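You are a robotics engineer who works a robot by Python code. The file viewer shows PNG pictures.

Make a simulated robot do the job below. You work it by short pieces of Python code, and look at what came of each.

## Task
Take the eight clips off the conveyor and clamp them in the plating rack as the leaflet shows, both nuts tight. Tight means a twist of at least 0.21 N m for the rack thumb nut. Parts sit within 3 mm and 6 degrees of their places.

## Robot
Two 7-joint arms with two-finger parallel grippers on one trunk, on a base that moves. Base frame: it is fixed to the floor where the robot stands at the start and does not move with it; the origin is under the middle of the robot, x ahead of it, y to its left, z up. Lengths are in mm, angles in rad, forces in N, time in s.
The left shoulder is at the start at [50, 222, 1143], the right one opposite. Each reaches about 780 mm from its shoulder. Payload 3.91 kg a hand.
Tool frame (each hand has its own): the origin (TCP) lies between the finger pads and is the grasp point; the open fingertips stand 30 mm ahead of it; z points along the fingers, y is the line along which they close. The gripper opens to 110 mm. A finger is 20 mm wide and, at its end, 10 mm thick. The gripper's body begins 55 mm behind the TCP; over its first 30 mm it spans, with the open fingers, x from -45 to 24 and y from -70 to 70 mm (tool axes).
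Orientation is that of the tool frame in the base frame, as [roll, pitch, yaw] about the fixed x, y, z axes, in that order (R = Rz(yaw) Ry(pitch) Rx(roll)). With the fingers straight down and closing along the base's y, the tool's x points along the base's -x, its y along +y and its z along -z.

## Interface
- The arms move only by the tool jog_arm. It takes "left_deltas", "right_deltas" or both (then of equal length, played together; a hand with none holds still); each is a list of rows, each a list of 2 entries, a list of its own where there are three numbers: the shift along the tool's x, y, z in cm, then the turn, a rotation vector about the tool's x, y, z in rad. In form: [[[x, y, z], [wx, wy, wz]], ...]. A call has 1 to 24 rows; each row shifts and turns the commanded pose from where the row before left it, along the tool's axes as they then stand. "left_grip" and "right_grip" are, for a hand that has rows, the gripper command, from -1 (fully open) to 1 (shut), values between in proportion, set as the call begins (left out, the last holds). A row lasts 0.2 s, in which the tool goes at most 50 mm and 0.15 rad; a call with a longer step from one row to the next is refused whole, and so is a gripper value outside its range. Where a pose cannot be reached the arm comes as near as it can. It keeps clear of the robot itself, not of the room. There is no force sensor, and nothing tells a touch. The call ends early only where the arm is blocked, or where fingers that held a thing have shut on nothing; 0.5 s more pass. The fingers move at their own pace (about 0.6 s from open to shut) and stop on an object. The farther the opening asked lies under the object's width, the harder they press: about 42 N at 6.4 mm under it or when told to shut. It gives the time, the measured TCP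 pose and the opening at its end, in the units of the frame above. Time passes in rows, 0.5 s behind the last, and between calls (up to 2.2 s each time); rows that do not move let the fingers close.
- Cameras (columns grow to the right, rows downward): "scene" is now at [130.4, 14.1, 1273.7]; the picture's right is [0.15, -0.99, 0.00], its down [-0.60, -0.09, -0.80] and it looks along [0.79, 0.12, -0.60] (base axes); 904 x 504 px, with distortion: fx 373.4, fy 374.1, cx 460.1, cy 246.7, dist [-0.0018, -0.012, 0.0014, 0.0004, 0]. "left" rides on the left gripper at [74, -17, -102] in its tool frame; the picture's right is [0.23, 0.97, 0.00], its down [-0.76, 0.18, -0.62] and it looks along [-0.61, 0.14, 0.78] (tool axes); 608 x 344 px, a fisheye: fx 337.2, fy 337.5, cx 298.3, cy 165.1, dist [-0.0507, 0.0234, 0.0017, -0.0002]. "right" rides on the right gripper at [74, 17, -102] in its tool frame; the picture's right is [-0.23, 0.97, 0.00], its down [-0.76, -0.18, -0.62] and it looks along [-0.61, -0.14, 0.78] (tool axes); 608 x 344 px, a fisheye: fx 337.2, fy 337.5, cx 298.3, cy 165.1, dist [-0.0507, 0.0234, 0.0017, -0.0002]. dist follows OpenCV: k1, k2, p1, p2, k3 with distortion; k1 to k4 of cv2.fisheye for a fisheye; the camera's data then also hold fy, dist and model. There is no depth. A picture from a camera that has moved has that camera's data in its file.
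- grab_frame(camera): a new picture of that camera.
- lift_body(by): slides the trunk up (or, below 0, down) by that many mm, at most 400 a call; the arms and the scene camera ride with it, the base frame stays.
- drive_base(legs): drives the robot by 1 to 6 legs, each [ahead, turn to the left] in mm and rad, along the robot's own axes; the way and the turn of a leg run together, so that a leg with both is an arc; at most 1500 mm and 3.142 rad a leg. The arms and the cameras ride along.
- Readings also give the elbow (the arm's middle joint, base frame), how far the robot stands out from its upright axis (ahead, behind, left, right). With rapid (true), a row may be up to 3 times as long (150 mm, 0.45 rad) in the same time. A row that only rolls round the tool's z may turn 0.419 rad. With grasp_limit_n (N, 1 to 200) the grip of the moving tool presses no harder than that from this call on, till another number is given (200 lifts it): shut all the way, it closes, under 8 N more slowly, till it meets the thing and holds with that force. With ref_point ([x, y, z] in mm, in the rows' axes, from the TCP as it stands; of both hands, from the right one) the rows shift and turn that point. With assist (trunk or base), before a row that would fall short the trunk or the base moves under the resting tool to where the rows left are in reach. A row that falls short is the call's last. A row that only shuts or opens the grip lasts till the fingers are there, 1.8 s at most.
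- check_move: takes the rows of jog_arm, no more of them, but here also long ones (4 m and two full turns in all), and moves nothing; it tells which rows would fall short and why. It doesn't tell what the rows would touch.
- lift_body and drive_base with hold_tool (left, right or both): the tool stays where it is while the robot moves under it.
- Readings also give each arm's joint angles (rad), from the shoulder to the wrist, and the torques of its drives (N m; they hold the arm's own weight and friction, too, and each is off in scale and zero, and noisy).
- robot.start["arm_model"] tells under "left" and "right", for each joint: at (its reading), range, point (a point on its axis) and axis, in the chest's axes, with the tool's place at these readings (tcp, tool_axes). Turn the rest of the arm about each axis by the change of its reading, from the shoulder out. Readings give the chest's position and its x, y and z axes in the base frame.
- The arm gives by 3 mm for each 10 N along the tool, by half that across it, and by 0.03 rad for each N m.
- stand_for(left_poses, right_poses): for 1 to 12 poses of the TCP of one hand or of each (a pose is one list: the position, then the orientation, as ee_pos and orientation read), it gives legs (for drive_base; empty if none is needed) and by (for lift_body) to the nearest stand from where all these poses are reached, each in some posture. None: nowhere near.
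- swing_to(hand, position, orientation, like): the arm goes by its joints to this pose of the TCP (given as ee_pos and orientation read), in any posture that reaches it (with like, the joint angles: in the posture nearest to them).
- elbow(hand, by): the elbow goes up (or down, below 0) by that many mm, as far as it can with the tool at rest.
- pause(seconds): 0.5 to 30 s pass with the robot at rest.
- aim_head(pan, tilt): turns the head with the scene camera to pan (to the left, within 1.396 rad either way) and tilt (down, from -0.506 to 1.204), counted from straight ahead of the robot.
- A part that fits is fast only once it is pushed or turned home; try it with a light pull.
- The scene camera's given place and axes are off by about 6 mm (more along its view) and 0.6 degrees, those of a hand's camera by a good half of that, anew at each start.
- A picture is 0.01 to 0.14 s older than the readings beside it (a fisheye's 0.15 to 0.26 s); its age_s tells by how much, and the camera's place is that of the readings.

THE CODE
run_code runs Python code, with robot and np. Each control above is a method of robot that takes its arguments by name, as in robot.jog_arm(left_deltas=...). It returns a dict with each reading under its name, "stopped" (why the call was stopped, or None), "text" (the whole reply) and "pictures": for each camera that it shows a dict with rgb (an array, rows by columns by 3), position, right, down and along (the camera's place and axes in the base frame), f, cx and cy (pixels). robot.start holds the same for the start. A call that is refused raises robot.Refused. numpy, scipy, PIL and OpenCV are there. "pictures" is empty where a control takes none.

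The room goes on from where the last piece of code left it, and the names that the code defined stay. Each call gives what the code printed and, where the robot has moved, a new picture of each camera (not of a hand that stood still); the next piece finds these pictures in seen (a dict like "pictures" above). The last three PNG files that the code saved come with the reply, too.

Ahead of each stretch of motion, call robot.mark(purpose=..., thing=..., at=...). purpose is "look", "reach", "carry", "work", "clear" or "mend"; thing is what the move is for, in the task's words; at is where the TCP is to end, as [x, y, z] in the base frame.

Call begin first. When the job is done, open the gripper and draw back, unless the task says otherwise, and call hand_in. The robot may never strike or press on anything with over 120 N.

Request:
begin()

```text
The code runs in /workdir/runs/start0.
time_s: 0.0
left_ee_pos: [358.9, 182.7, 1110.3]
left_orientation: [-3.141, 0.001, 3.141]
left_width: 110.2
left_joint angles: [1.878, 0.859, -1.377, 2.007, 1.946, -1.861, 1.222]
left_joint torques: [14.92, -1.43, 3.82, -2.12, 0.04, 0.12, -0.08]
left_elbow: [252.1, 435.4, 1211.5]
right_ee_pos: [384.3, -122.4, 1153.2]
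right_orientation: [3.141, -0.001, 3.14]
right_width: 110.0
right_joint angles: [1.82, 0.571, -1.199, 1.77, -1.236, 2.011, -1.827]
right_joint torques: [9.49, -0.32, 5.23, -1.17, 0.05, 0.04, 0.01]
right_elbow: [302.1, -367.1, 1213.3]
trunk travel left (down, up): [-385.0, 97.0]
robot x, y, heading: [-1.0, 3.9, 0.003]
stands out: [429.0, 293.0, 498.0, 435.0]
chest position: [-1.3, -0.0, 1143.0]
chest axes: [[1.0, 0.0, 0.0], [0.0, 1.0, 0.0], [0.0, 0.0, 1.0]]
head pan, tilt: [0.155, 0.649]
at 0 s; pictures: scene, right, left
```

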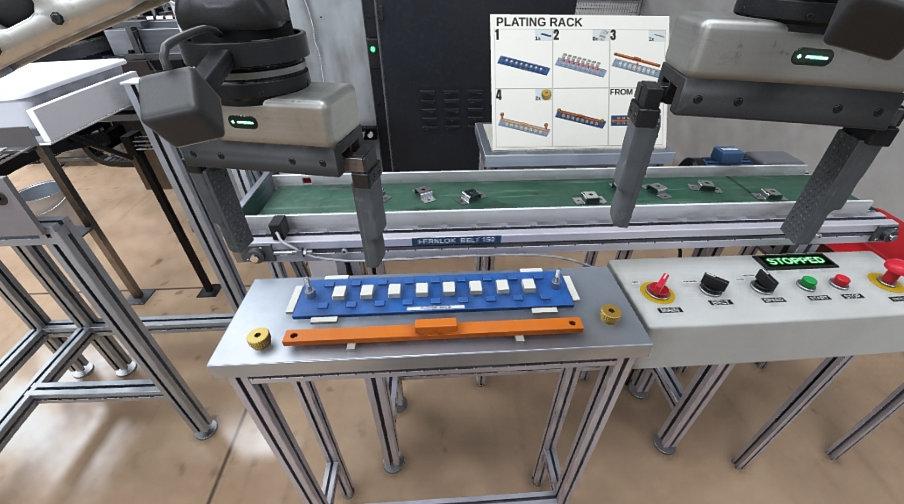

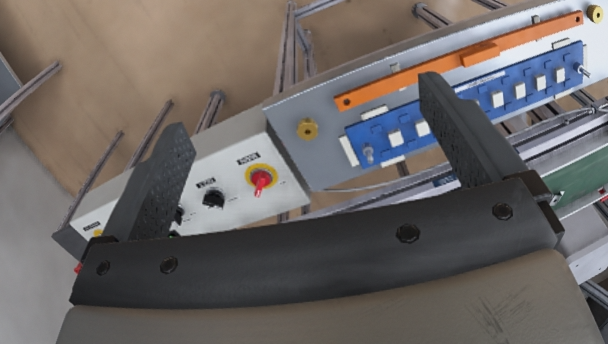

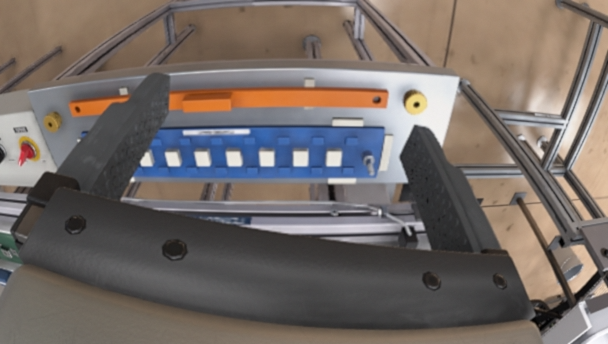

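```python
from PIL import Image
import cv2, os
print(robot.start.keys())
P=robot.start['pictures']
for k,v in P.items():
    print(k,{a:b for a,b in v.items() if a!='rgb'})
print(robot.start['arm_model'])
def crop(p,box,s,name):
    im=Image.fromarray(p['rgb']).crop(box)
    im=im.resize((int(im.width*s),int(im.height*s)),Image.BICUBIC); im.save(name)
crop(P['scene'],(480,5,680,155),6,'a.png')
crop(P['scene'],(230,250,640,370),4,'b.png')
crop(P['scene'],(360,165,820,225),3.5,'c.png')
```

```text
dict_keys(['stopped', 'text', 'time_s', 'left_ee_pos', 'left_orientation', 'left_width', 'left_joint angles', 'left_joint torques', 'left_elbow', 'right_ee_pos', 'right_orientation', 'right_width', 'right_joint angles', 'right_joint torques', 'right_elbow', 'trunk travel left (down, up)', 'robot x, y, heading', 'stands out', 'chest position', 'chest axes', 'head pan, tilt', 'pictures', 'arm_model'])
scene {'position': array([ 130.4,   14.1, 1273.7]), 'right': array([ 0.1541, -0.988 ,  0.    ]), 'down': array([-0.5977, -0.0932, -0.7963]), 'along': array([ 0.7868,  0.1227, -0.6049]), 'f': 373.4, 'cx': 460.1, 'cy': 246.7, 'fy': 374.1, 'dist': array([-0.0018, -0.012 ,  0.0014,  0.0004,  0.    ]), 'model': 'radial', 'age_s': 0.082}
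right {'position': array([ 309.7, -107.2, 1255.8]), 'right': array([2.257e-01, 9.742e-01, 4.000e-04]), 'down': array([ 0.7622, -0.1768,  0.6227]), 'along': array([ 0.6067, -0.1402, -0.7824]), 'f': 337.2, 'cx': 298.3, 'cy': 165.1, 'fy': 337.5, 'dist': array([-0.0507,  0.0234,  0.0017, -0.0002]), 'model': 'fisheye', 'age_s': 0.213}
left {'position': array([ 285.2,  166.5, 1211.3]), 'right': array([-2.279e-01,  9.736e-01,  1.000e-04]), 'down': array([0.7615, 0.1782, 0.6232]), 'along': array([ 0.6068,  0.1422, -0.782 ]), 'f': 337.2, 'cx': 298.3, 'cy': 165.1, 'fy': 337.5, 'dist': array([-0.0507,  0.0234,  0.0017, -0.0002]), 'model': 'fisheye', 'age_s': 0.192}
{'left': {'at': [1.87763, 0.85957, -1.37759, 2.00626, 1.94569, -1.86104, 1.2226], 'range': [[-1.15192, 2.96706], [-0.40143, 2.56563], [-2.56563, 2.56563], [0.03491, 2.51327], [-2.86234, 2.86234], [-2.00713, 2.00713], [-3.00197, 3.00197]], 'point': [[50.0, 157.8, 0.0], [50.0, 222.2, 0.0], [105.6, 289.9, 17.6], [248.2, 434.9, 66.8], [295.2, 360.2, 100.2], [359.3, 183.9, 156.3], [359.3, 183.9, 101.3]], 'axis': [[0.0, -1.0, 0.0], [-0.302, 0.0, 0.9533], [-0.6223, -0.7575, -0.1972], [0.435, -0.1253, -0.8916], [-0.3275, 0.9004, -0.2864], [-0.9398, -0.3418, 0.0001], [0.0001, 0.0002, 1.0]], 'slides': [False, False, False, False, False, False, False], 'tcp': [359.3, 183.8, -33.7], 'tool_axes': [[-1.0, -0.0005, 0.0001], [-0.0005, 1.0, -0.0002], [-0.0001, -0.0002, -1.0]]}, 'right': {'at': [1.8202, 0.5709, -1.19974, 1.76924, -1.23569, 2.00992, -1.82736], 'range': [[-1.15192, 2.96706], [-0.40143, 2.56563], [-2.56563, 2.56563], [0.03491, 2.51327], [-2.86234, 2.86234], [-2.00713, 2.00713], [-3.00197, 3.00197]], 'point': [[50.0, -157.8, 0.0], [50.0, -222.2, 0.0], [122.8, -270.5, 18.5], [300.6, -367.4, 71.3], [339.4, -294.2, 116.5], [384.4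, -122.8, 199.8], [384.4, -122.8, 144.8]], 'axis': [[0.0, -1.0, 0.0], [0.2467, 0.0, -0.9691], [0.8154, -0.5404, 0.2076], [-0.4198, -0.3051, 0.8548], [0.23, 0.8753, 0.4254], [-0.9672, 0.254, 0.0003], [-0.0002, 0.0003, -1.0]], 'slides': [False, False, False, False, False, False, False], 'tcp': [384.4, -122.7, 9.8], 'tool_axes': [[-1.0, 0.0002, 0.0002], [0.0002, 1.0, 0.0003], [-0.0002, 0.0003, -1.0]]}}
at 0 s; pictures: a.png, b.png, c.png
```

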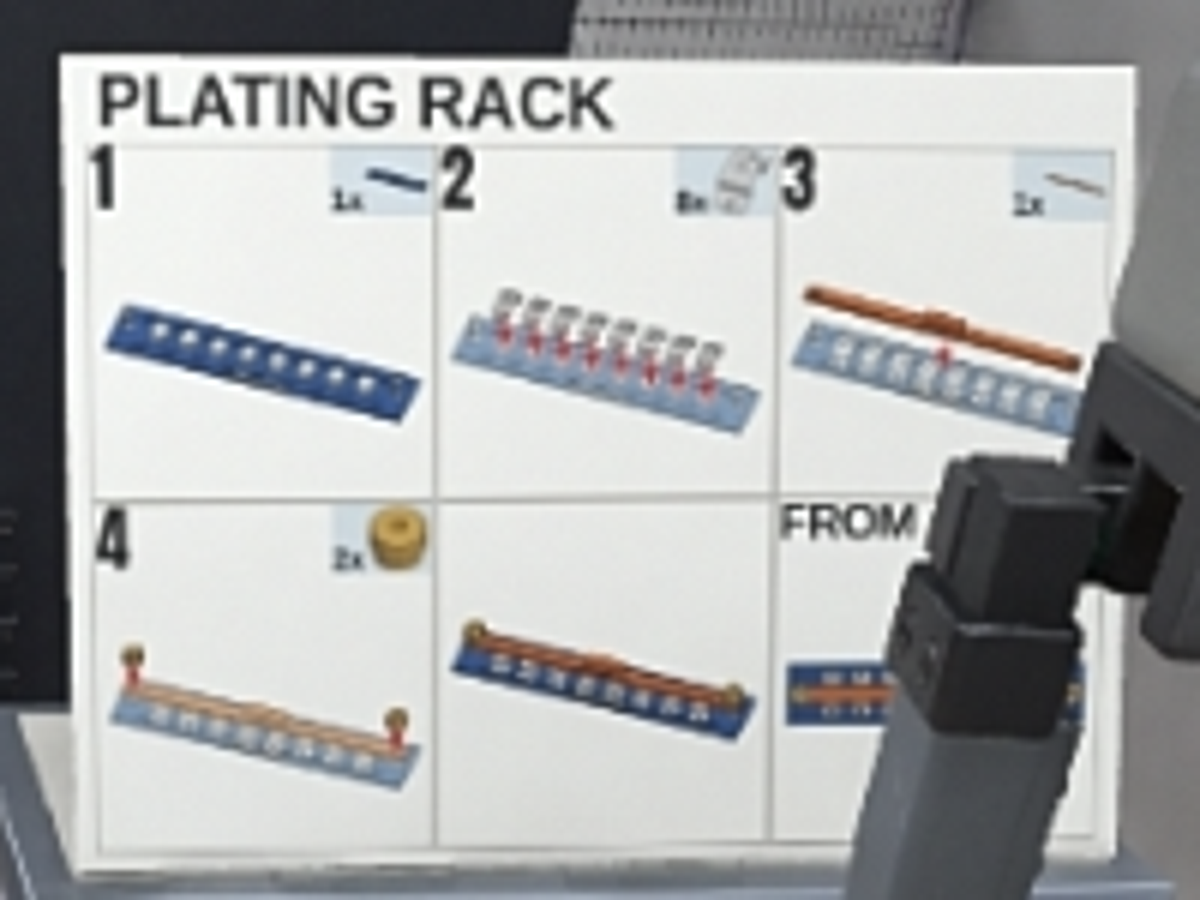

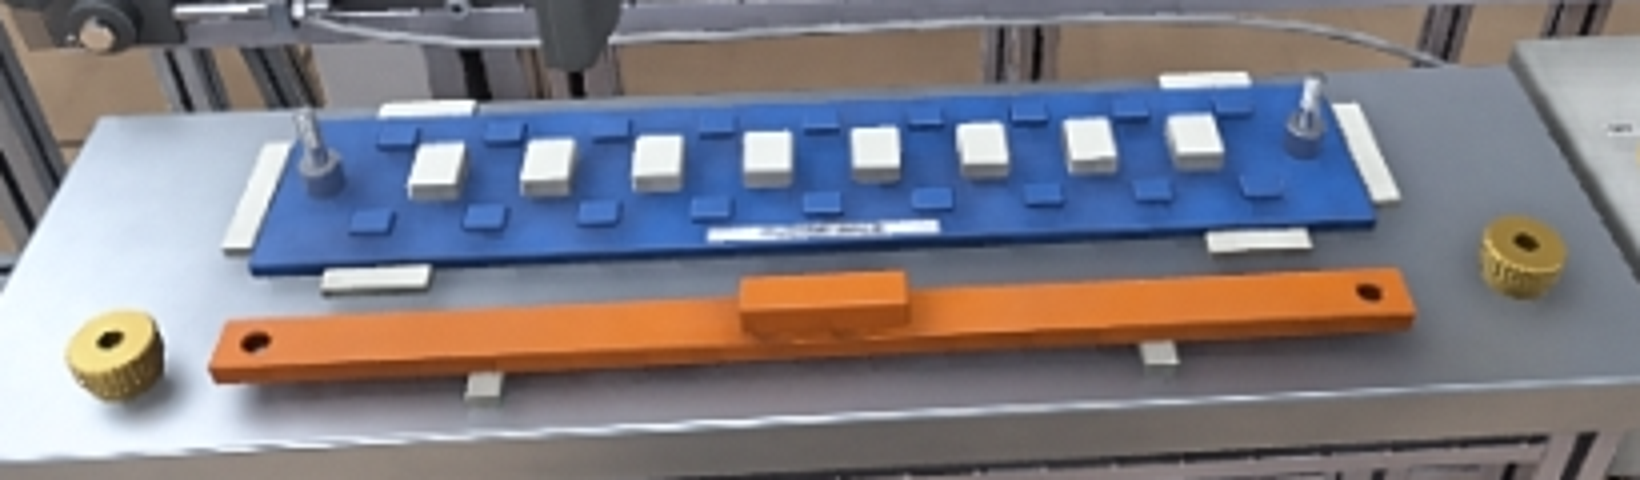

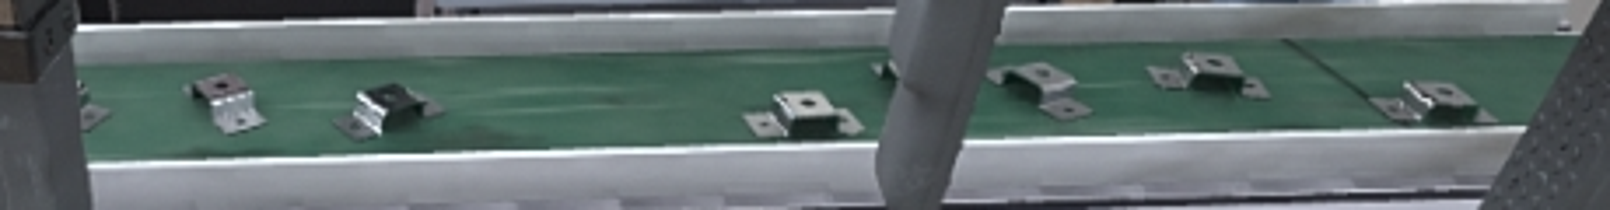

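```python
from scipy.spatial.transform import Rotation as Rot
from scipy.optimize import least_squares
def K(p): return np.array([[p['f'],0,p['cx']],[0,p['fy'],p['cy']],[0,0,1.]])
def Rc(p):
    M=np.array([p['right'],p['down'],p['along']]).T
    u,s,vt=np.linalg.svd(M); return u@vt
def ray(p,uv):
    uv=np.array(uv,float).reshape(-1,1,2)
    if p['model']=='fisheye': n=cv2.fisheye.undistortPoints(uv,K(p),np.array(p['dist'],float).reshape(4,1))
    else: n=cv2.undistortPoints(uv,K(p),np.array(p['dist'],float))
    n=n.reshape(-1,2); d=np.c_[n,np.ones(len(n))]@Rc(p).T
    return d/np.linalg.norm(d,axis=1,keepdims=True)
def proj(p,X):
    X=np.array(X,float).reshape(-1,3); c=(X-p['position'])@Rc(p)
    if p['model']=='fisheye':
        r=np.hypot(c[:,0],c[:,1]); th=np.arctan2(r,c[:,2]); k=p['dist']
        td=th*(1+k[0]*th**2+k[1]*th**4+k[2]*th**6+k[3]*th**8); s=td/np.maximum(r,1e-9)
        return np.c_[p['f']*c[:,0]*s+p['cx'],p['fy']*c[:,1]*s+p['cy']]
    uv,_=cv2.projectPoints(c.reshape(-1,1,3),np.zeros(3),np.zeros(3),K(p),np.array(p['dist'],float))
    return uv.reshape(-1,2)
def onz(p,uv,z):
    d=ray(p,uv); t=(z-p['position'][2])/d[:,2]
    return p['position']+d*t[:,None]
def tri(obs):
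    A=np.zeros((3,3));b=np.zeros(3)
    for p,uv in obs:
        d=ray(p,uv)[0];M=np.eye(3)-np.outer(d,d);A+=M;b+=M@p['position']
    X=np.linalg.solve(A,b)
    return X,[np.round(proj(p,X)[0]-uv,1) for p,uv in obs]
from PIL import ImageDraw
def crop(p,box,s,name,grid=None,pts=None,lines=None):
    im=Image.fromarray(p['rgb']).crop(box)
    im=im.resize((int(im.width*s),int(im.height*s)),Image.BICUBIC)
    d=ImageDraw.Draw(im)
    T=lambda u,v:((u-box[0]+.5)*s,(v-box[1]+.5)*s)
    if grid:
        for u in range(-(-box[0]//grid)*grid,box[2],grid):
            x,_=T(u,0); d.line([x,0,x,8],fill='yellow'); d.text((x+2,8),str(u),fill='yellow')
        for v in range(-(-box[1]//grid)*grid,box[3],grid):
            _,y=T(0,v); d.line([0,y,8,y],fill='yellow'); d.text((10,y-5),str(v),fill='yellow')
    if pts is not None:
        for u,v in pts:
            x,y=T(u,v); d.line([x-4,y,x+4,y],fill='red'); d.line([x,y-4,x,y+4],fill='red')
    if lines is not None:
        for L in lines:
            d.line([T(u,v) for u,v in L],fill='red')
    if name: im.save(name)
    return im
np.set_printoptions(precision=2,suppress=True,linewidth=150)
S0=P['scene'];L0=P['left'];R0=P['right']
crop(L0,(20,60,460,200),3.6,'a.png',20)
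crop(R0,(280,0,608,190),4.5,'b.png',20)
print(tri([(S0,(257.3,334.6)),(L0,(416.5,101))]))
print(tri([(S0,(611,310)),(L0,(50,121)),(R0,(307,130))]))
print(tri([(S0,(293.5,335)),(L0,(376.5,100.5)),(R0,(577,17))]))
print(tri([(S0,(572,322.5)),(L0,(77.5,109)),(R0,(346.5,102))]))
```

```text
(array([429.52, 352.36, 853.33]), [array([ 0.7, -0.2]), array([ 0.6, -0.2])])
(array([ 559.84, -153.28,  855.57]), [array([ 0.7, -2.9]), array([ 1.3, -1.9]), array([-0.6, -0.8])])
(array([440.93, 303.04, 849.77]), [array([ 1.3, -1. ]), array([ 1.5, -2.9]), array([0.4, 1.4])])
(array([528.45, -92.51, 854.42]), [array([ 0.6, -4.2]), array([ 1.9, -3.3]), array([-1.1, -0.6])])
at 0 s; pictures: a.png, b.png
```

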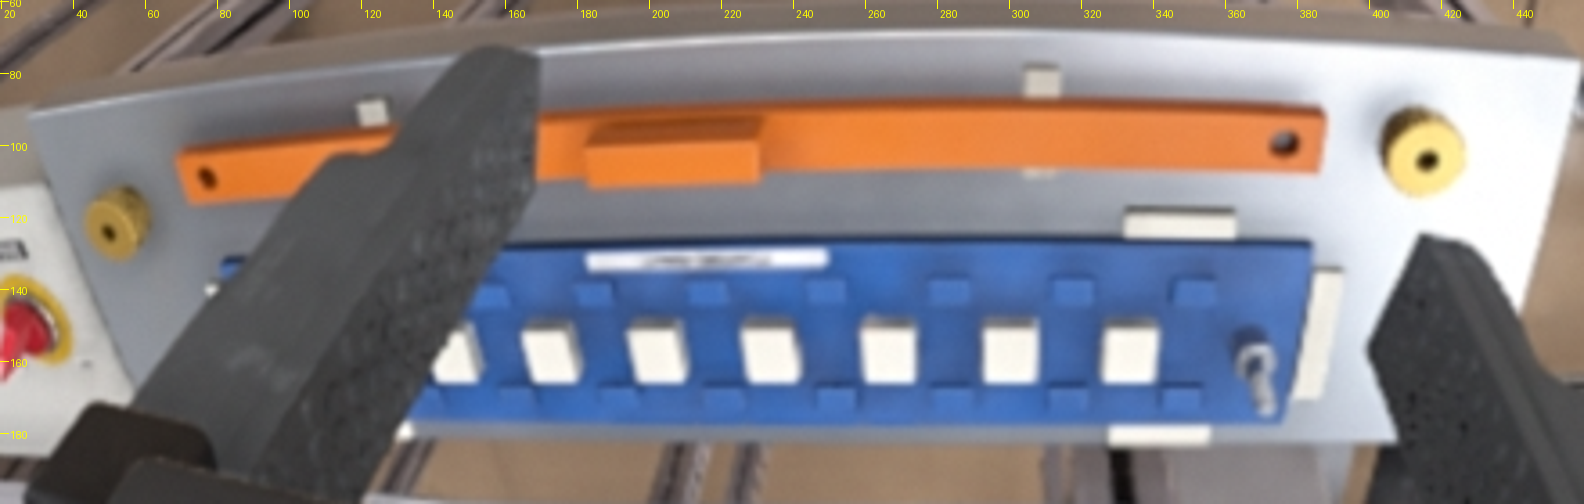

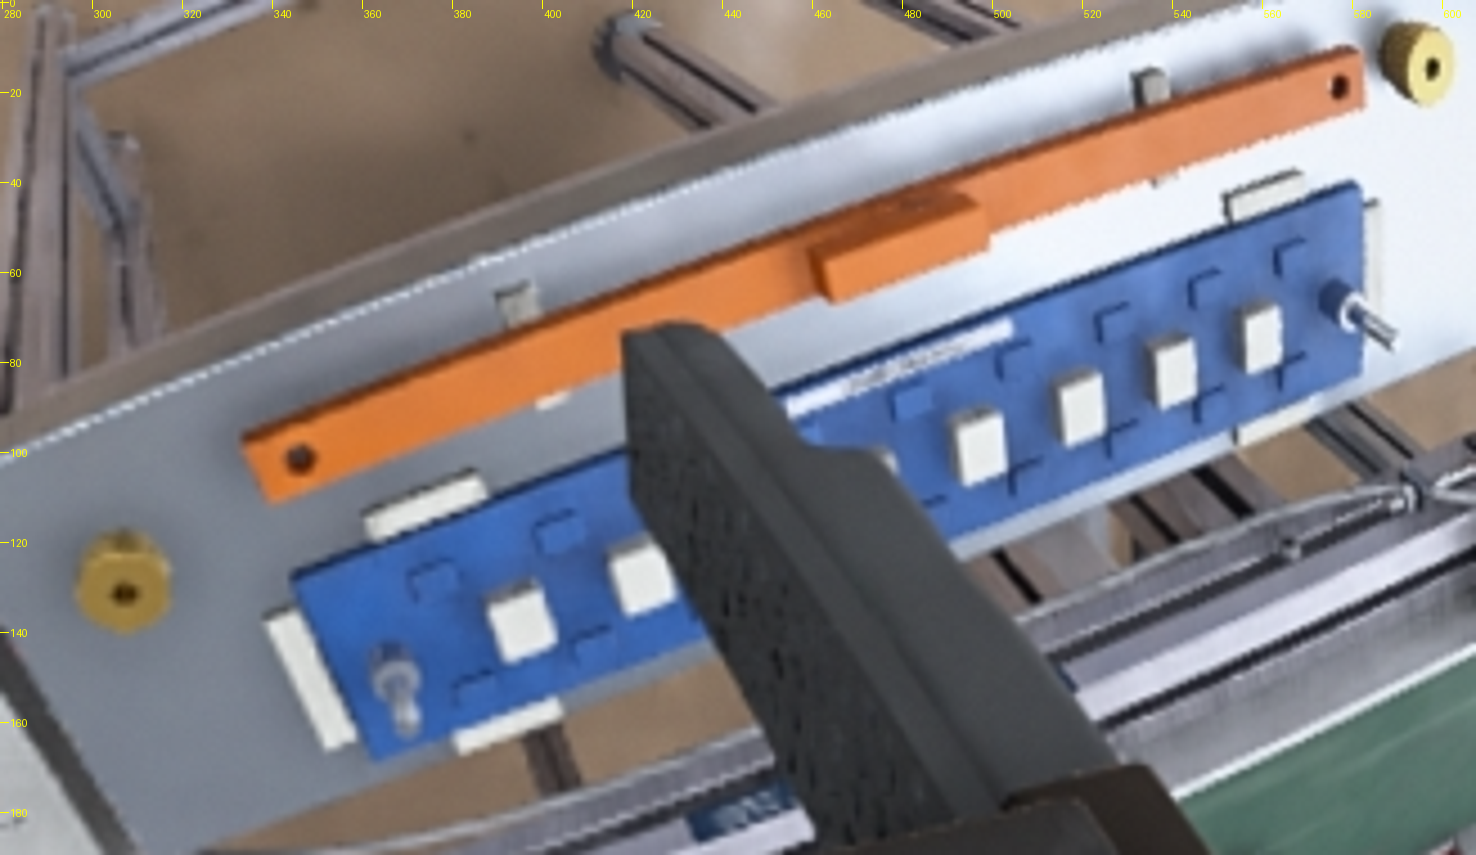

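```python
fr=[robot.grab_frame(camera='scene') for i in range(4)]
print(fr[0].keys())
ims=[f['pictures']['scene']['rgb'].astype(float) for f in fr]
print([np.abs(i-ims[0]).mean() for i in ims], np.abs(ims[0]-S0['rgb']).mean())
print(fr[-1]['text'])
crop(S0,(235,255,445,360),7,'a.png',10)
crop(S0,(430,255,640,360),7,'b.png',10)
crop(S0,(600,215,904,345),5,'c.png',20)
```

```text
dict_keys(['stopped', 'text', 'taken', 'pictures'])
[np.float64(0.0), np.float64(0.7995519618860327), np.float64(0.8010868801798006), np.float64(0.8015543791262818)] 0.8007371704827457
taken
at 0 s; pictures: a.png, b.png, c.png
```

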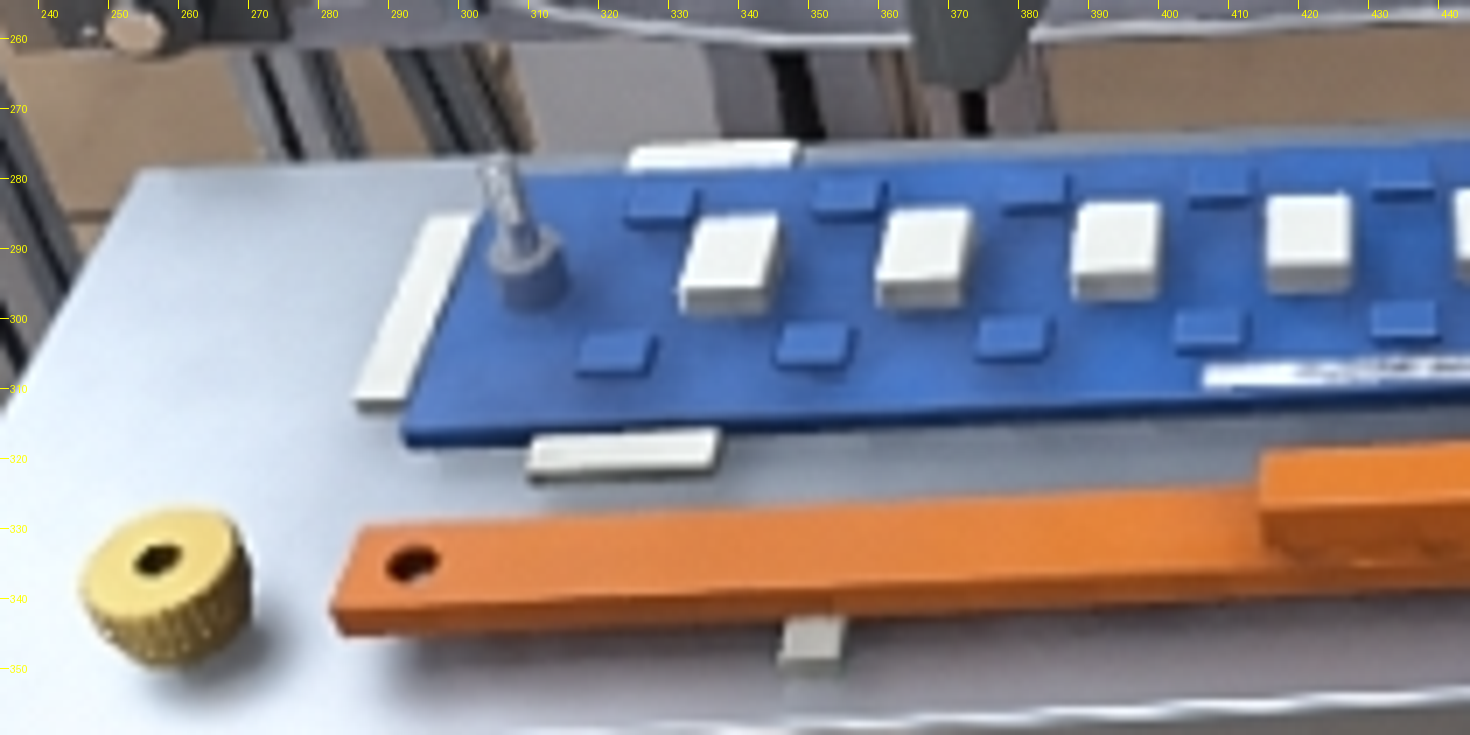

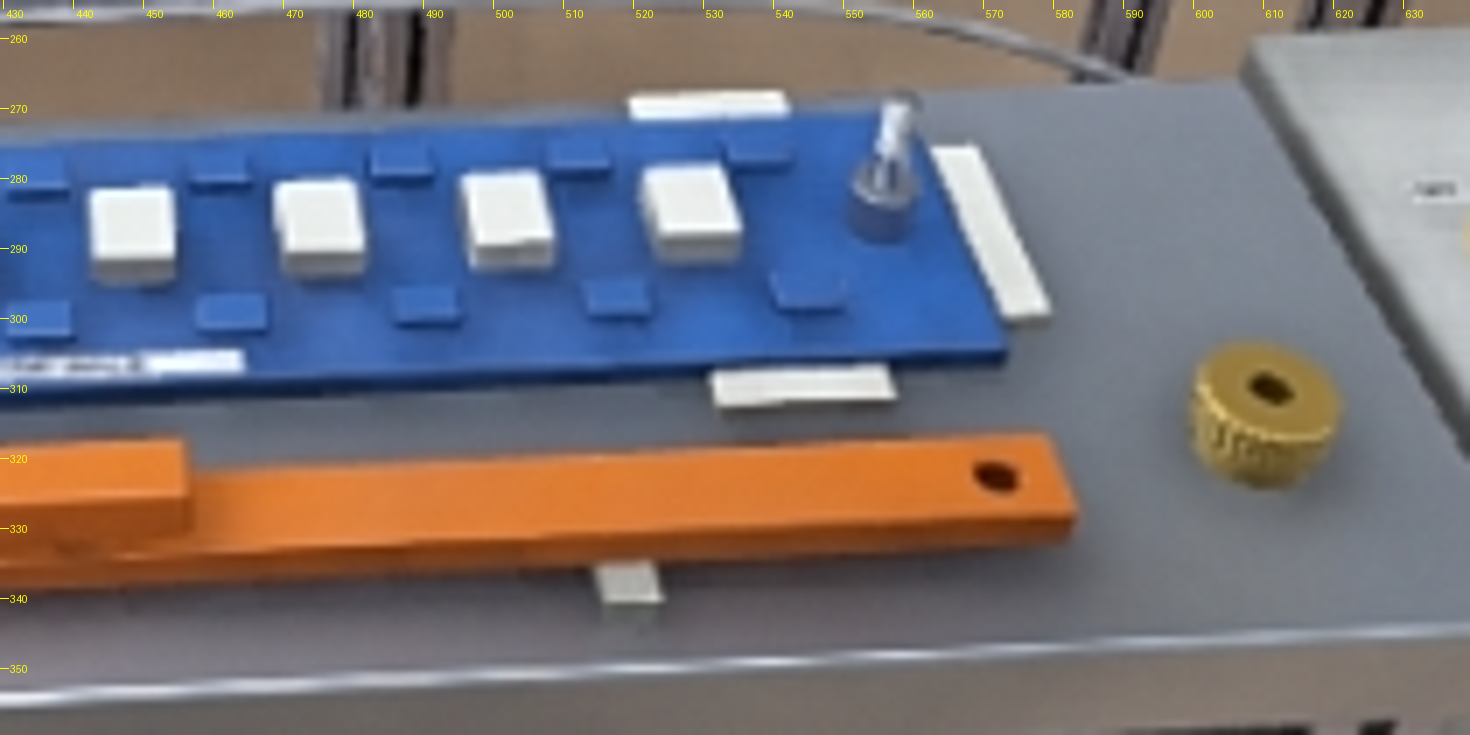

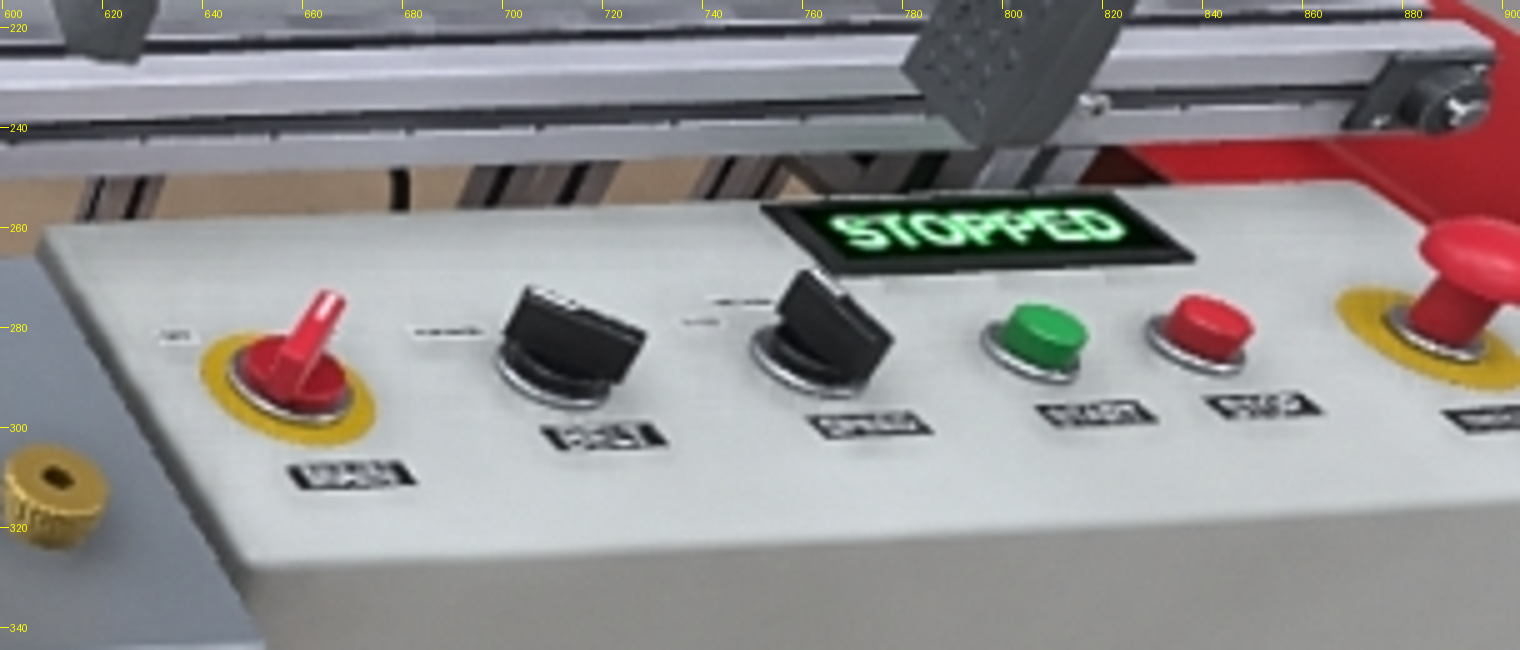

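```python
IM={'S0':('scene',S0),'L0':('left',L0),'R0':('right',R0)}
OB=[]
def add(im,d):
    for k,uv in d.items(): OB.append((im,k,np.array(uv,float)))
add('S0',dict(nutL=(256.9,334.4),nutR=(611,309.8),hL=(293.5,335),hR=(571.7,322.5),s1=(338.9,290.4),s2=(366.5,289.5),s3=(394.1,288.4),s4=(421.5,287.2),s5=(448.4,286.2),s6=(475.2,285.1),s7=(501.9,284.1),s8=(528.2,282.8),cL=(291.5,315.9),cR=(573.3,303.8),tL=(305.2,277.5),tR=(558,269)))
add('L0',dict(nutL=(416.2,103.9),nutR=(49.5,123.9),hL=(376.2,99.2),hR=(77,108.9),s1=(333.7,157.8),s2=(300.1,158.1),s3=(266.7,158.1),s4=(233.9,158.1),s5=(202.3,158.1),s6=(172.8,158.4),cL=(384,127.7),tL=(371.7,172.5)))
add('R0',dict(nutR=(307.3,131.3),nutL=(597.7,14.6),hR=(346.4,101.5),hL=(577.1,18.8),s1=(559.9,75.1),s2=(540.4,82.4),s3=(519.7,90.6),s4=(497.3,99.1),s8=(395.3,138.8),cR=(344.2,129),cL=(582.2,40.6),tL=(588.6,75.3),tR=(369.8,160.6)))
CAL={c:np.zeros(6) for c in ('scene','left','right')}
def corr(p,c):
    q=dict(p); R=Rc(p); R2=R@Rot.from_rotvec(c[3:]).as_matrix()
    q['position']=p['position']+R@c[:3]; q['right'],q['down'],q['along']=R2.T
    return q
def cam(n): return corr(IM[n][1],CAL[IM[n][0]])
def ba():
    names=sorted({o[1] for o in OB})
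    X0=np.array([tri([(cam(i),uv) for i,k,uv in OB if k==n])[0] for n in names])
    cs=['scene','left','right']
    def res(x):
        c={k:x[6*i:6*i+6] for i,k in enumerate(cs)};X=x[18:].reshape(-1,3);r=[]
        cc={n:corr(p,c[k]) for n,(k,p) in IM.items()}
        for i,k,uv in OB: r+=list((proj(cc[i],X[names.index(k)])[0]-uv)/0.4)
        for k in cs:
            s=1 if k=='scene' else .55
            r+=list(c[k][:3]/(4*s))+list(c[k][3:]/(0.007*s))
        return np.array(r)
    s=least_squares(res,np.r_[np.concatenate([CAL[k] for k in cs]),X0.ravel()],x_scale='jac')
    for i,k in enumerate(cs): CAL[k]=s.x[6*i:6*i+6]; print(k,CAL[k][:3],CAL[k][3:]*57.3)
    print('rms',np.sqrt(np.mean(s.fun[:-18]**2))*.4)
    return dict(zip(names,s.x[18:].reshape(-1,3)))
PT=ba()
for k,v in PT.items(): print(k,v)
print(np.linalg.norm(PT['s1']-PT['s8'])/7,np.linalg.norm(PT['hL']-PT['hR']),np.linalg.norm(PT['tL']-PT['tR']))
d=PT['s1']-PT['s8'];print(np.arctan2(-d[0],d[1]))
crop(S0,(230,160,520,275),5.5,'a.png',10)
crop(L0,(150,180,450,260),5,'b.png',10)
crop(R0,(380,90,608,260),6,'c.png',10)
```

```text
scene [-0.19 -3.3   2.29] [ 0.25  0.06 -0.54]
left [ 0.08 -1.56  2.19] [0.13 0.04 0.21]
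right [-0.62  0.55 -2.52] [-0.04  0.16  0.01]
rms 0.13435851088215117
cL [479.06 326.26 848.37]
cR [578.44 -99.81 846.23]
hL [438.35 298.09 857.97]
hR [526.67 -90.78 859.17]
nutL [430.85 349.9  857.6 ]
nutR [ 561.69 -151.84  859.53]
s1 [534.74 273.13 857.12]
s2 [544.59 230.23 857.01]
s3 [554.43 187.41 857.06]
s4 [564.1  144.45 857.13]
s5 [574.05 101.55 856.96]
s6 [584.37  58.79 856.61]
s7 [1599.98   17.66  -58.21]
s8 [604.45 -26.97 856.72]
tL [525.86 318.97 885.03]
tR [614.91 -71.71 883.76]
44.013454417982686 398.7757506221634 400.7010384946809
0.22824596146637374
at 0 s; pictures: a.png, b.png, c.png
```

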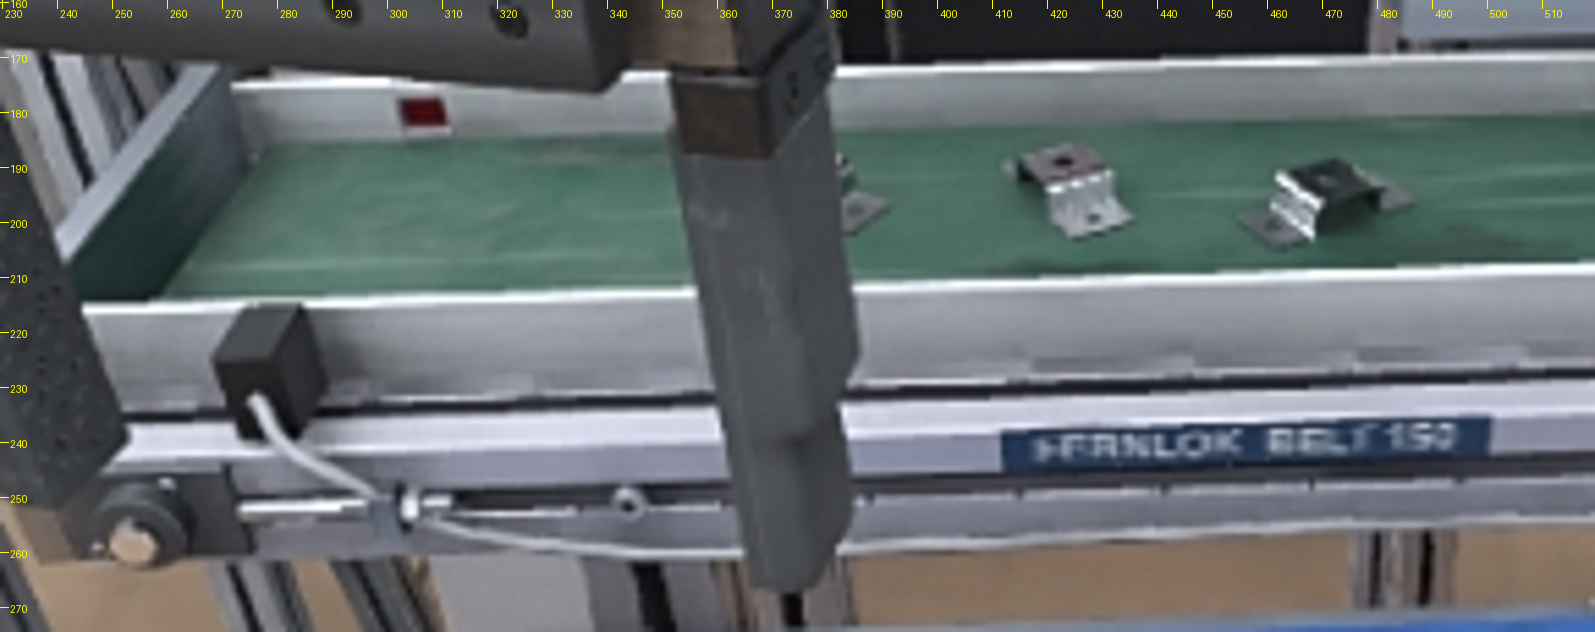

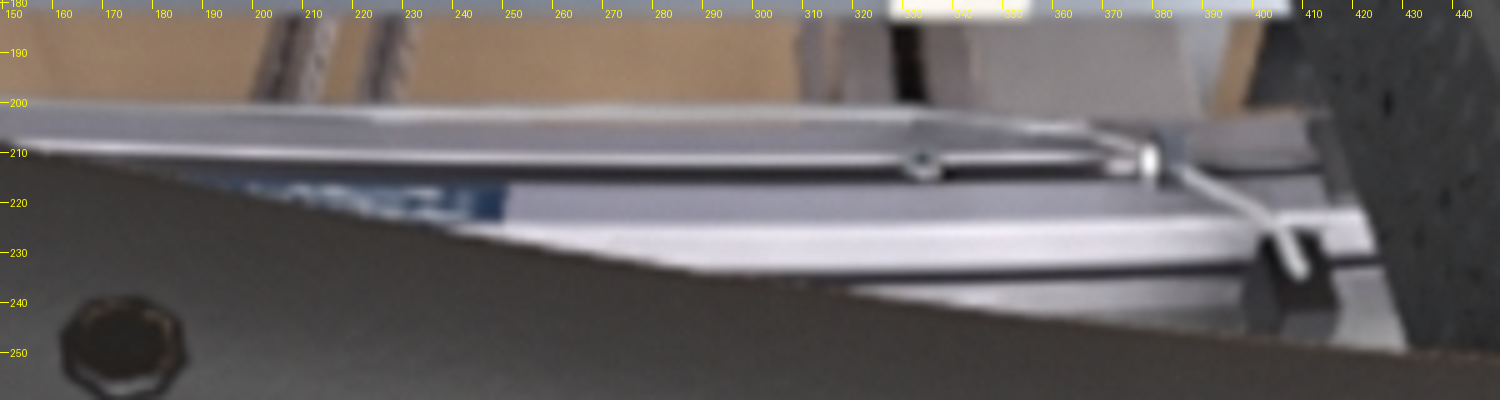

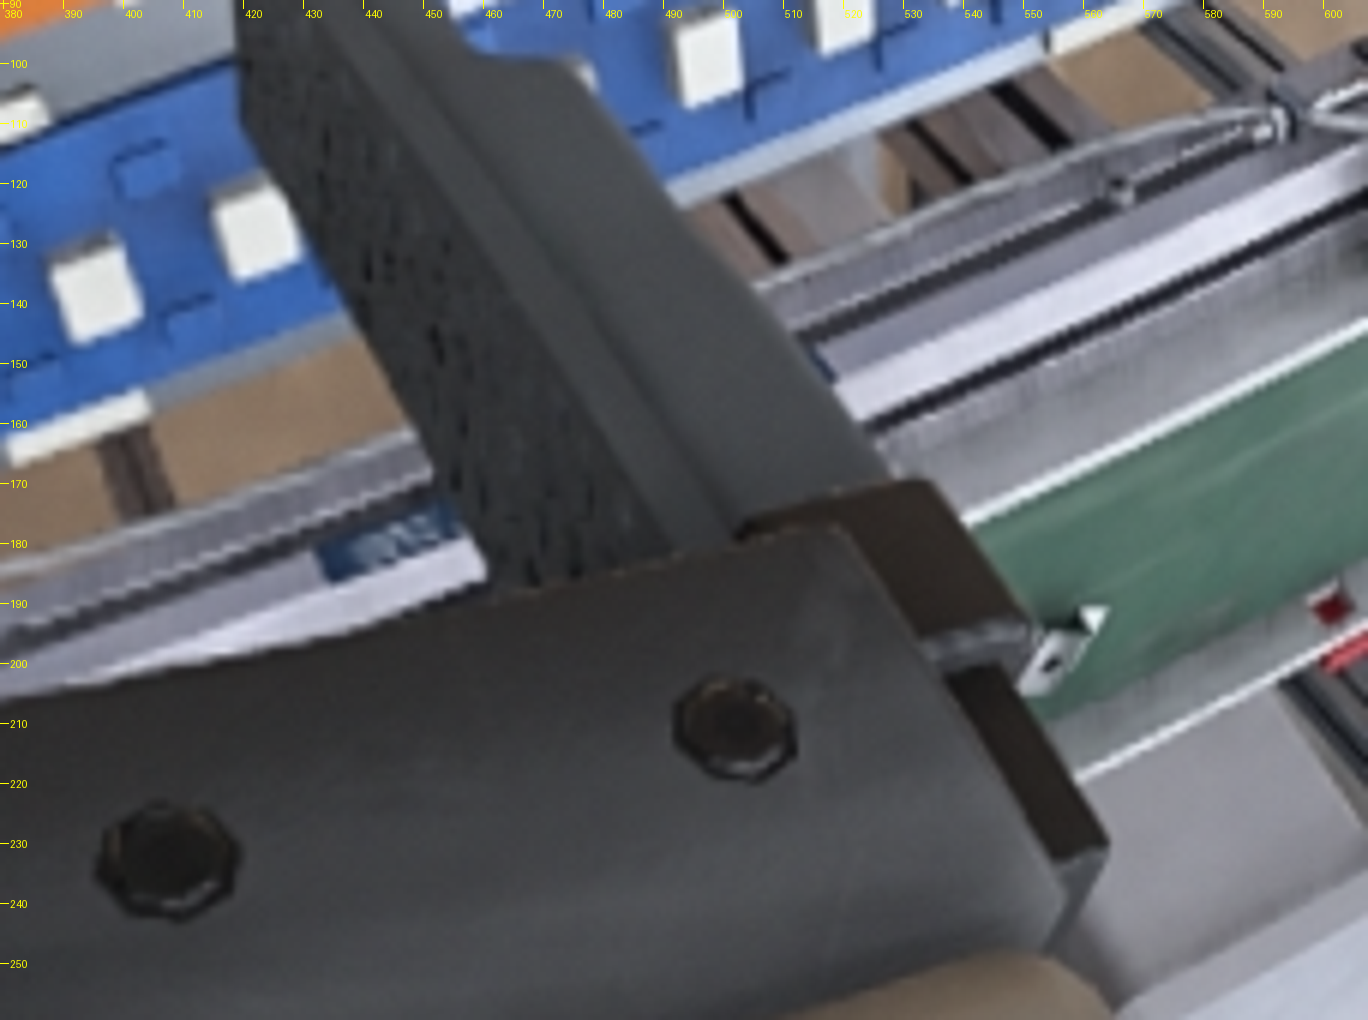

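```python
add('R0',dict(s7=(422.3,128.6),refl=(601.2,190.5),bolt=(566.2,121.2)))
add('S0',dict(refl=(306.3,179.6),bolt=(343.5,251),cab=(275.8,232),lab=(411.5,245)))
add('L0',dict(bolt=(334,211.7),cab=(410,234),lab=(251,216)))
PT=ba()
TH=0.2275
U=np.array([np.cos(TH),np.sin(TH),0]);V=np.array([-np.sin(TH),np.cos(TH),0]);Z=np.array([0,0,1.])
O=(PT['s1']+PT['s8'])/2*[1,1,0]
def loc(X): X=np.array(X)-O; return np.stack([X@U,X@V,X@Z],-1)
for k,v in PT.items(): print(k,v,loc(v))
print('robot',loc([0,0,0]))
S=cam('S0')
def onu(p,uv,u):
    d=ray(p,uv); t=(u-(p['position']-O)@U)/(d@U); return p['position']+d*t[:,None]
uf=loc(PT['refl'])[0]
print('far rail top/bottom',loc(onu(S,[(330,173.5),(330,184),(450,171),(450,182)],uf+1)))
for z in (850,860,870,880):
    print(z); print(loc(onz(S,[(423,188.7),(471,192),(591,194),(658,185.5),(707.5,183),(771.5,191)],z)))
print('table',loc(onz(S,[(254.5,278.7),(207,365),(651,344),(609,266)],840)))
crop(S0,(560,170,800,215),6.6,'a.png',10)
crop(S0,(150,300,904,504),2,'b.png',50)
```

```text
scene [-0.92 -2.35  2.17] [ 0.36  0.13 -0.52]
left [-0.15 -1.51  2.24] [0.14 0.05 0.2 ]
right [-0.58  0.76 -2.63] [-0.    0.17 -0.  ]
rms 0.14253482289712413
bolt [618.53 298.12 871.22] [ 87.85 159.56 871.22]
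cL [478.5  325.55 849.47] [-42.37 217.87 849.47]
cR [577.86 -99.65 846.99] [ -41.47 -218.78  846.99]
cab [611.5  413.55 902.82] [107.04 273.61 902.82]
hL [437.93 297.52 858.94] [-88.22 199.71 858.94]
hR [526.46 -90.64 859.5 ] [ -89.52 -198.41  859.5 ]
lab [646.45 181.17 878.45] [ 88.69  39.34 878.45]
nutL [430.4  349.09 858.72] [-83.93 251.66 858.72]
nutR [ 561.48 -151.69  859.83] [ -69.18 -265.79  859.83]
refl [796.09 450.89 908.23] [295.3  268.35 908.23]
s1 [534.13 272.64 858.06] [ -0.11 153.78 858.06]
s2 [544.04 229.88 857.85] [ -0.1  109.89 857.85]
s3 [553.91 187.18 857.82] [ -0.12  66.06 857.82]
s4 [563.61 144.31 857.83] [ -0.33  22.11 857.83]
s5 [573.57 101.5  857.67] [ -0.28 -21.84 857.67]
s6 [583.98  58.81 857.2 ] [  0.23 -65.79 857.2 ]
s7 [593.98  15.92 857.32] [   0.3  -109.82  857.32]
s8 [603.71 -26.94 857.64] [   0.11 -153.78  857.64]
tL [525.22 318.33 885.97] [  1.51 200.3  885.97]
tR [614.14 -71.61 884.61] [   0.2  -199.64  884.61]
robot [-581.97    8.63    0.  ]
far rail top/bottom [[296.3  216.35 920.73]
 [296.3  221.17 896.09]
 [296.3  -39.06 920.01]
 [296.3  -38.86 893.66]]
850
[[ 350.6    23.35  850.  ]
 [ 328.19  -89.56  850.  ]
 [ 303.8  -370.38  850.  ]
 [ 337.64 -551.16  850.  ]
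 [ 344.97 -683.66  850.  ]
 [ 297.99 -818.82  850.  ]]
860
[[ 331.76   22.65  860.  ]
 [ 309.88  -87.6   860.  ]
 [ 286.07 -361.8   860.  ]
 [ 319.11 -538.32  860.  ]
 [ 326.27 -667.69  860.  ]
 [ 280.39 -799.67  860.  ]]
870
[[ 312.92   21.95  870.  ]
 [ 291.57  -85.64  870.  ]
 [ 268.33 -353.22  870.  ]
 [ 300.58 -525.48  870.  ]
 [ 307.57 -651.73  870.  ]
 [ 262.8  -780.52  870.  ]]
880
[[ 294.09   21.25  880.  ]
 [ 273.26  -83.68  880.  ]
 [ 250.6  -344.64  880.  ]
 [ 282.05 -512.64  880.  ]
 [ 288.86 -635.76  880.  ]
 [ 245.2  -761.37  880.  ]]
table [[  58.08  311.83  840.  ]
 [-117.42  312.05  840.  ]
 [-120.5  -309.99  840.  ]
 [  55.16 -317.27  840.  ]]
at 0 s; pictures: a.png, b.png
```

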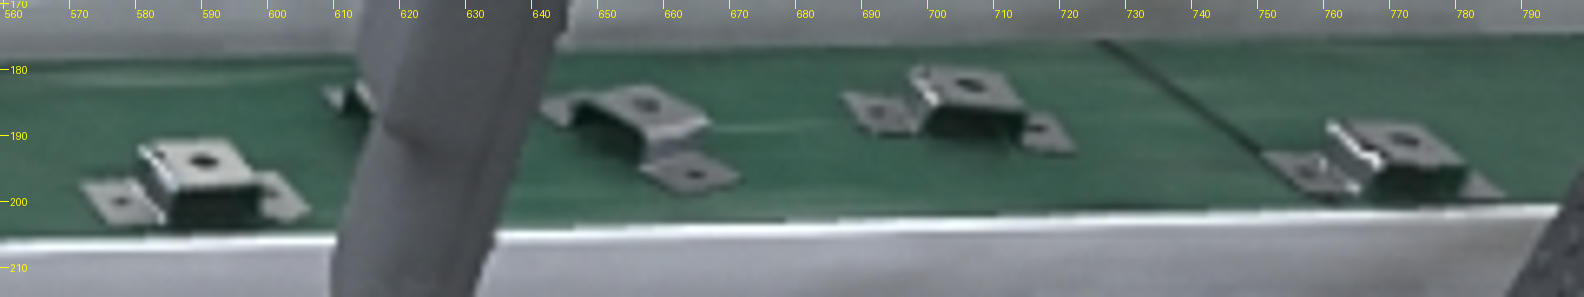

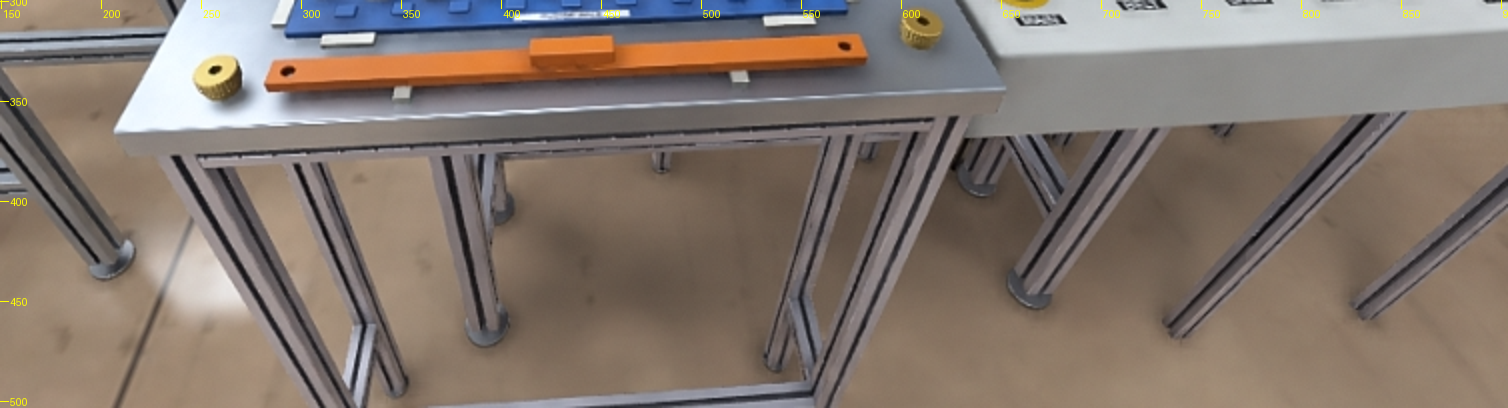

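```python
def W(u,v,z): return O+U*u+V*v+Z*z
def Rdown(yaw):  # yaw = direction in which the hand camera looks (tool -x), base frame
    return Rot.from_euler('z',yaw).as_matrix()@np.diag([-1.,1,-1])
def eul(R): return list(Rot.from_matrix(R).as_euler('xyz'))
def pose(u,v,z,y=0): return [float(a) for a in list(W(u,v,z))+eul(Rdown(TH+y))]
print(loc(onz(S,[(374,189),(423,188.7),(471,192),(590.3,193.8),(621,181.5),(657.5,185.2),(705.8,182.3),(772,190.6)],906)))
def endof(legs,x=0,y=0,h=0):
    for a,t in legs:
        if abs(t)<1e-6: x+=a*np.cos(h);y+=a*np.sin(h)
        else: r=a/t; x+=r*(np.sin(h+t)-np.sin(h)); y-=r*(np.cos(h+t)-np.cos(h)); h+=t
    return loc([x,y,0])[:2],h-TH
for name,kw in dict(a=dict(left_poses=[pose(245,19,930)]),b=dict(right_poses=[pose(199,-712,930)]),c=dict(left_poses=[pose(245,120,930)],right_poses=[pose(245,-322,930)]),
   d=dict(left_poses=[pose(199,-712,930),pose(0,-66,880),pose(205,-322,930)]),e=dict(left_poses=[pose(199,-712,930),pose(0,154,880),pose(240,120,930)]),
   f=dict(left_poses=[pose(350,0,930)]),g=dict(left_poses=[pose(420,0,930)]),h=dict(left_poses=[pose(200,222,930)],right_poses=[pose(200,-222,930)])).items():
    try:
        r=robot.stand_for(**kw); print(name,r['text']); 
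        if r.get('legs') is not None: print('   ->',endof(r['legs']))
    except Exception as e: print(name,e)
```

```text
[[ 249.33  120.28  906.  ]
 [ 245.11   19.43  906.  ]
 [ 225.66  -78.58  906.  ]
 [ 205.39 -321.18  906.  ]
 [ 255.73 -407.24  906.  ]
 [ 235.25 -478.85  906.  ]
 [ 243.58 -592.46  906.  ]
 [ 201.1  -714.02  906.  ]]
a legs: [[150.0, 0.0], [0.0, -1.047]]
by: 0.0
   -> (array([-435.84,  -25.2 ]), -1.2745)
b legs: [[0.0, -0.862], [691.5, 0.0], [0.0, 1.124]]
by: 0.0
   -> (array([-261.86, -604.31]), 0.034500000000000114)
c legs: None
by: None
d legs: [[0.0, -0.927], [750.0, 0.0], [0.0, 0.927]]
by: -100.0
   -> (array([-278.69, -677.31]), -0.2275)
e legs: None
by: None
f legs: None
by: None
g legs: None
by: None
h legs: None
by: None
at 0 s; pictures: scene
```

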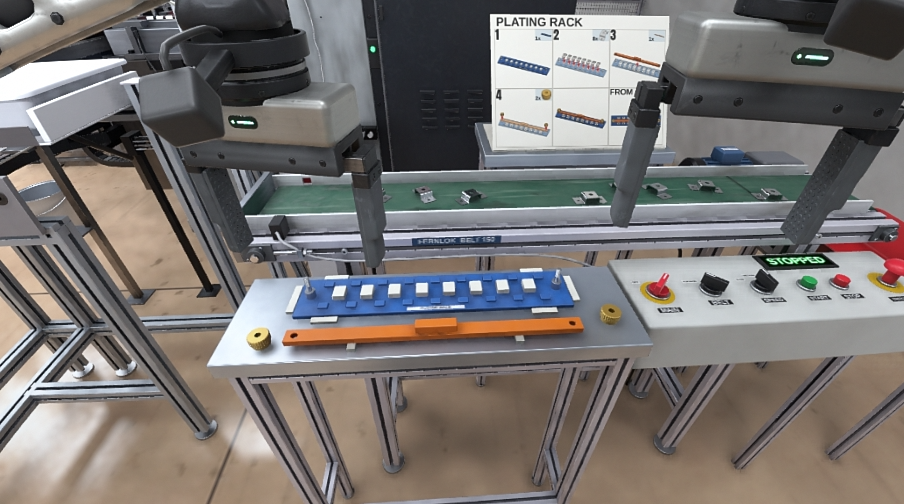

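```python
robot.mark(purpose='look',thing='floor along the conveyor',at=[359,183,1110])
r=robot.aim_head(pan=-0.6,tilt=1.15)
print(r['text'])
```

```text
time_s: 1.5
left_ee_pos: [358.9, 182.7, 1110.3]
left_orientation: [-3.141, 0.001, 3.141]
left_width: 110.2
left_joint angles: [1.878, 0.859, -1.377, 2.007, 1.946, -1.861, 1.222]
left_joint torques: [14.37, -1.24, 3.86, -2.16, 0.02, 0.12, -0.08]
left_elbow: [252.1, 435.4, 1211.5]
right_ee_pos: [384.3, -122.4, 1153.2]
right_orientation: [3.141, -0.001, 3.14]
right_width: 110.0
right_joint angles: [1.82, 0.571, -1.199, 1.77, -1.236, 2.011, -1.827]
right_joint torques: [9.64, -0.36, 5.13, -1.21, 0.05, 0.03, 0.02]
right_elbow: [302.1, -367.1, 1213.3]
trunk travel left (down, up): [-385.0, 97.0]
robot x, y, heading: [-1.0, 3.9, 0.003]
stands out: [429.0, 293.0, 498.0, 435.0]
chest position: [-1.3, -0.0, 1143.0]
chest axes: [[1.0, 0.0, 0.0], [0.0, 1.0, 0.0], [0.0, 0.0, 1.0]]
head pan, tilt: [-0.6, 1.152]
at 2 s; pictures: scene
```

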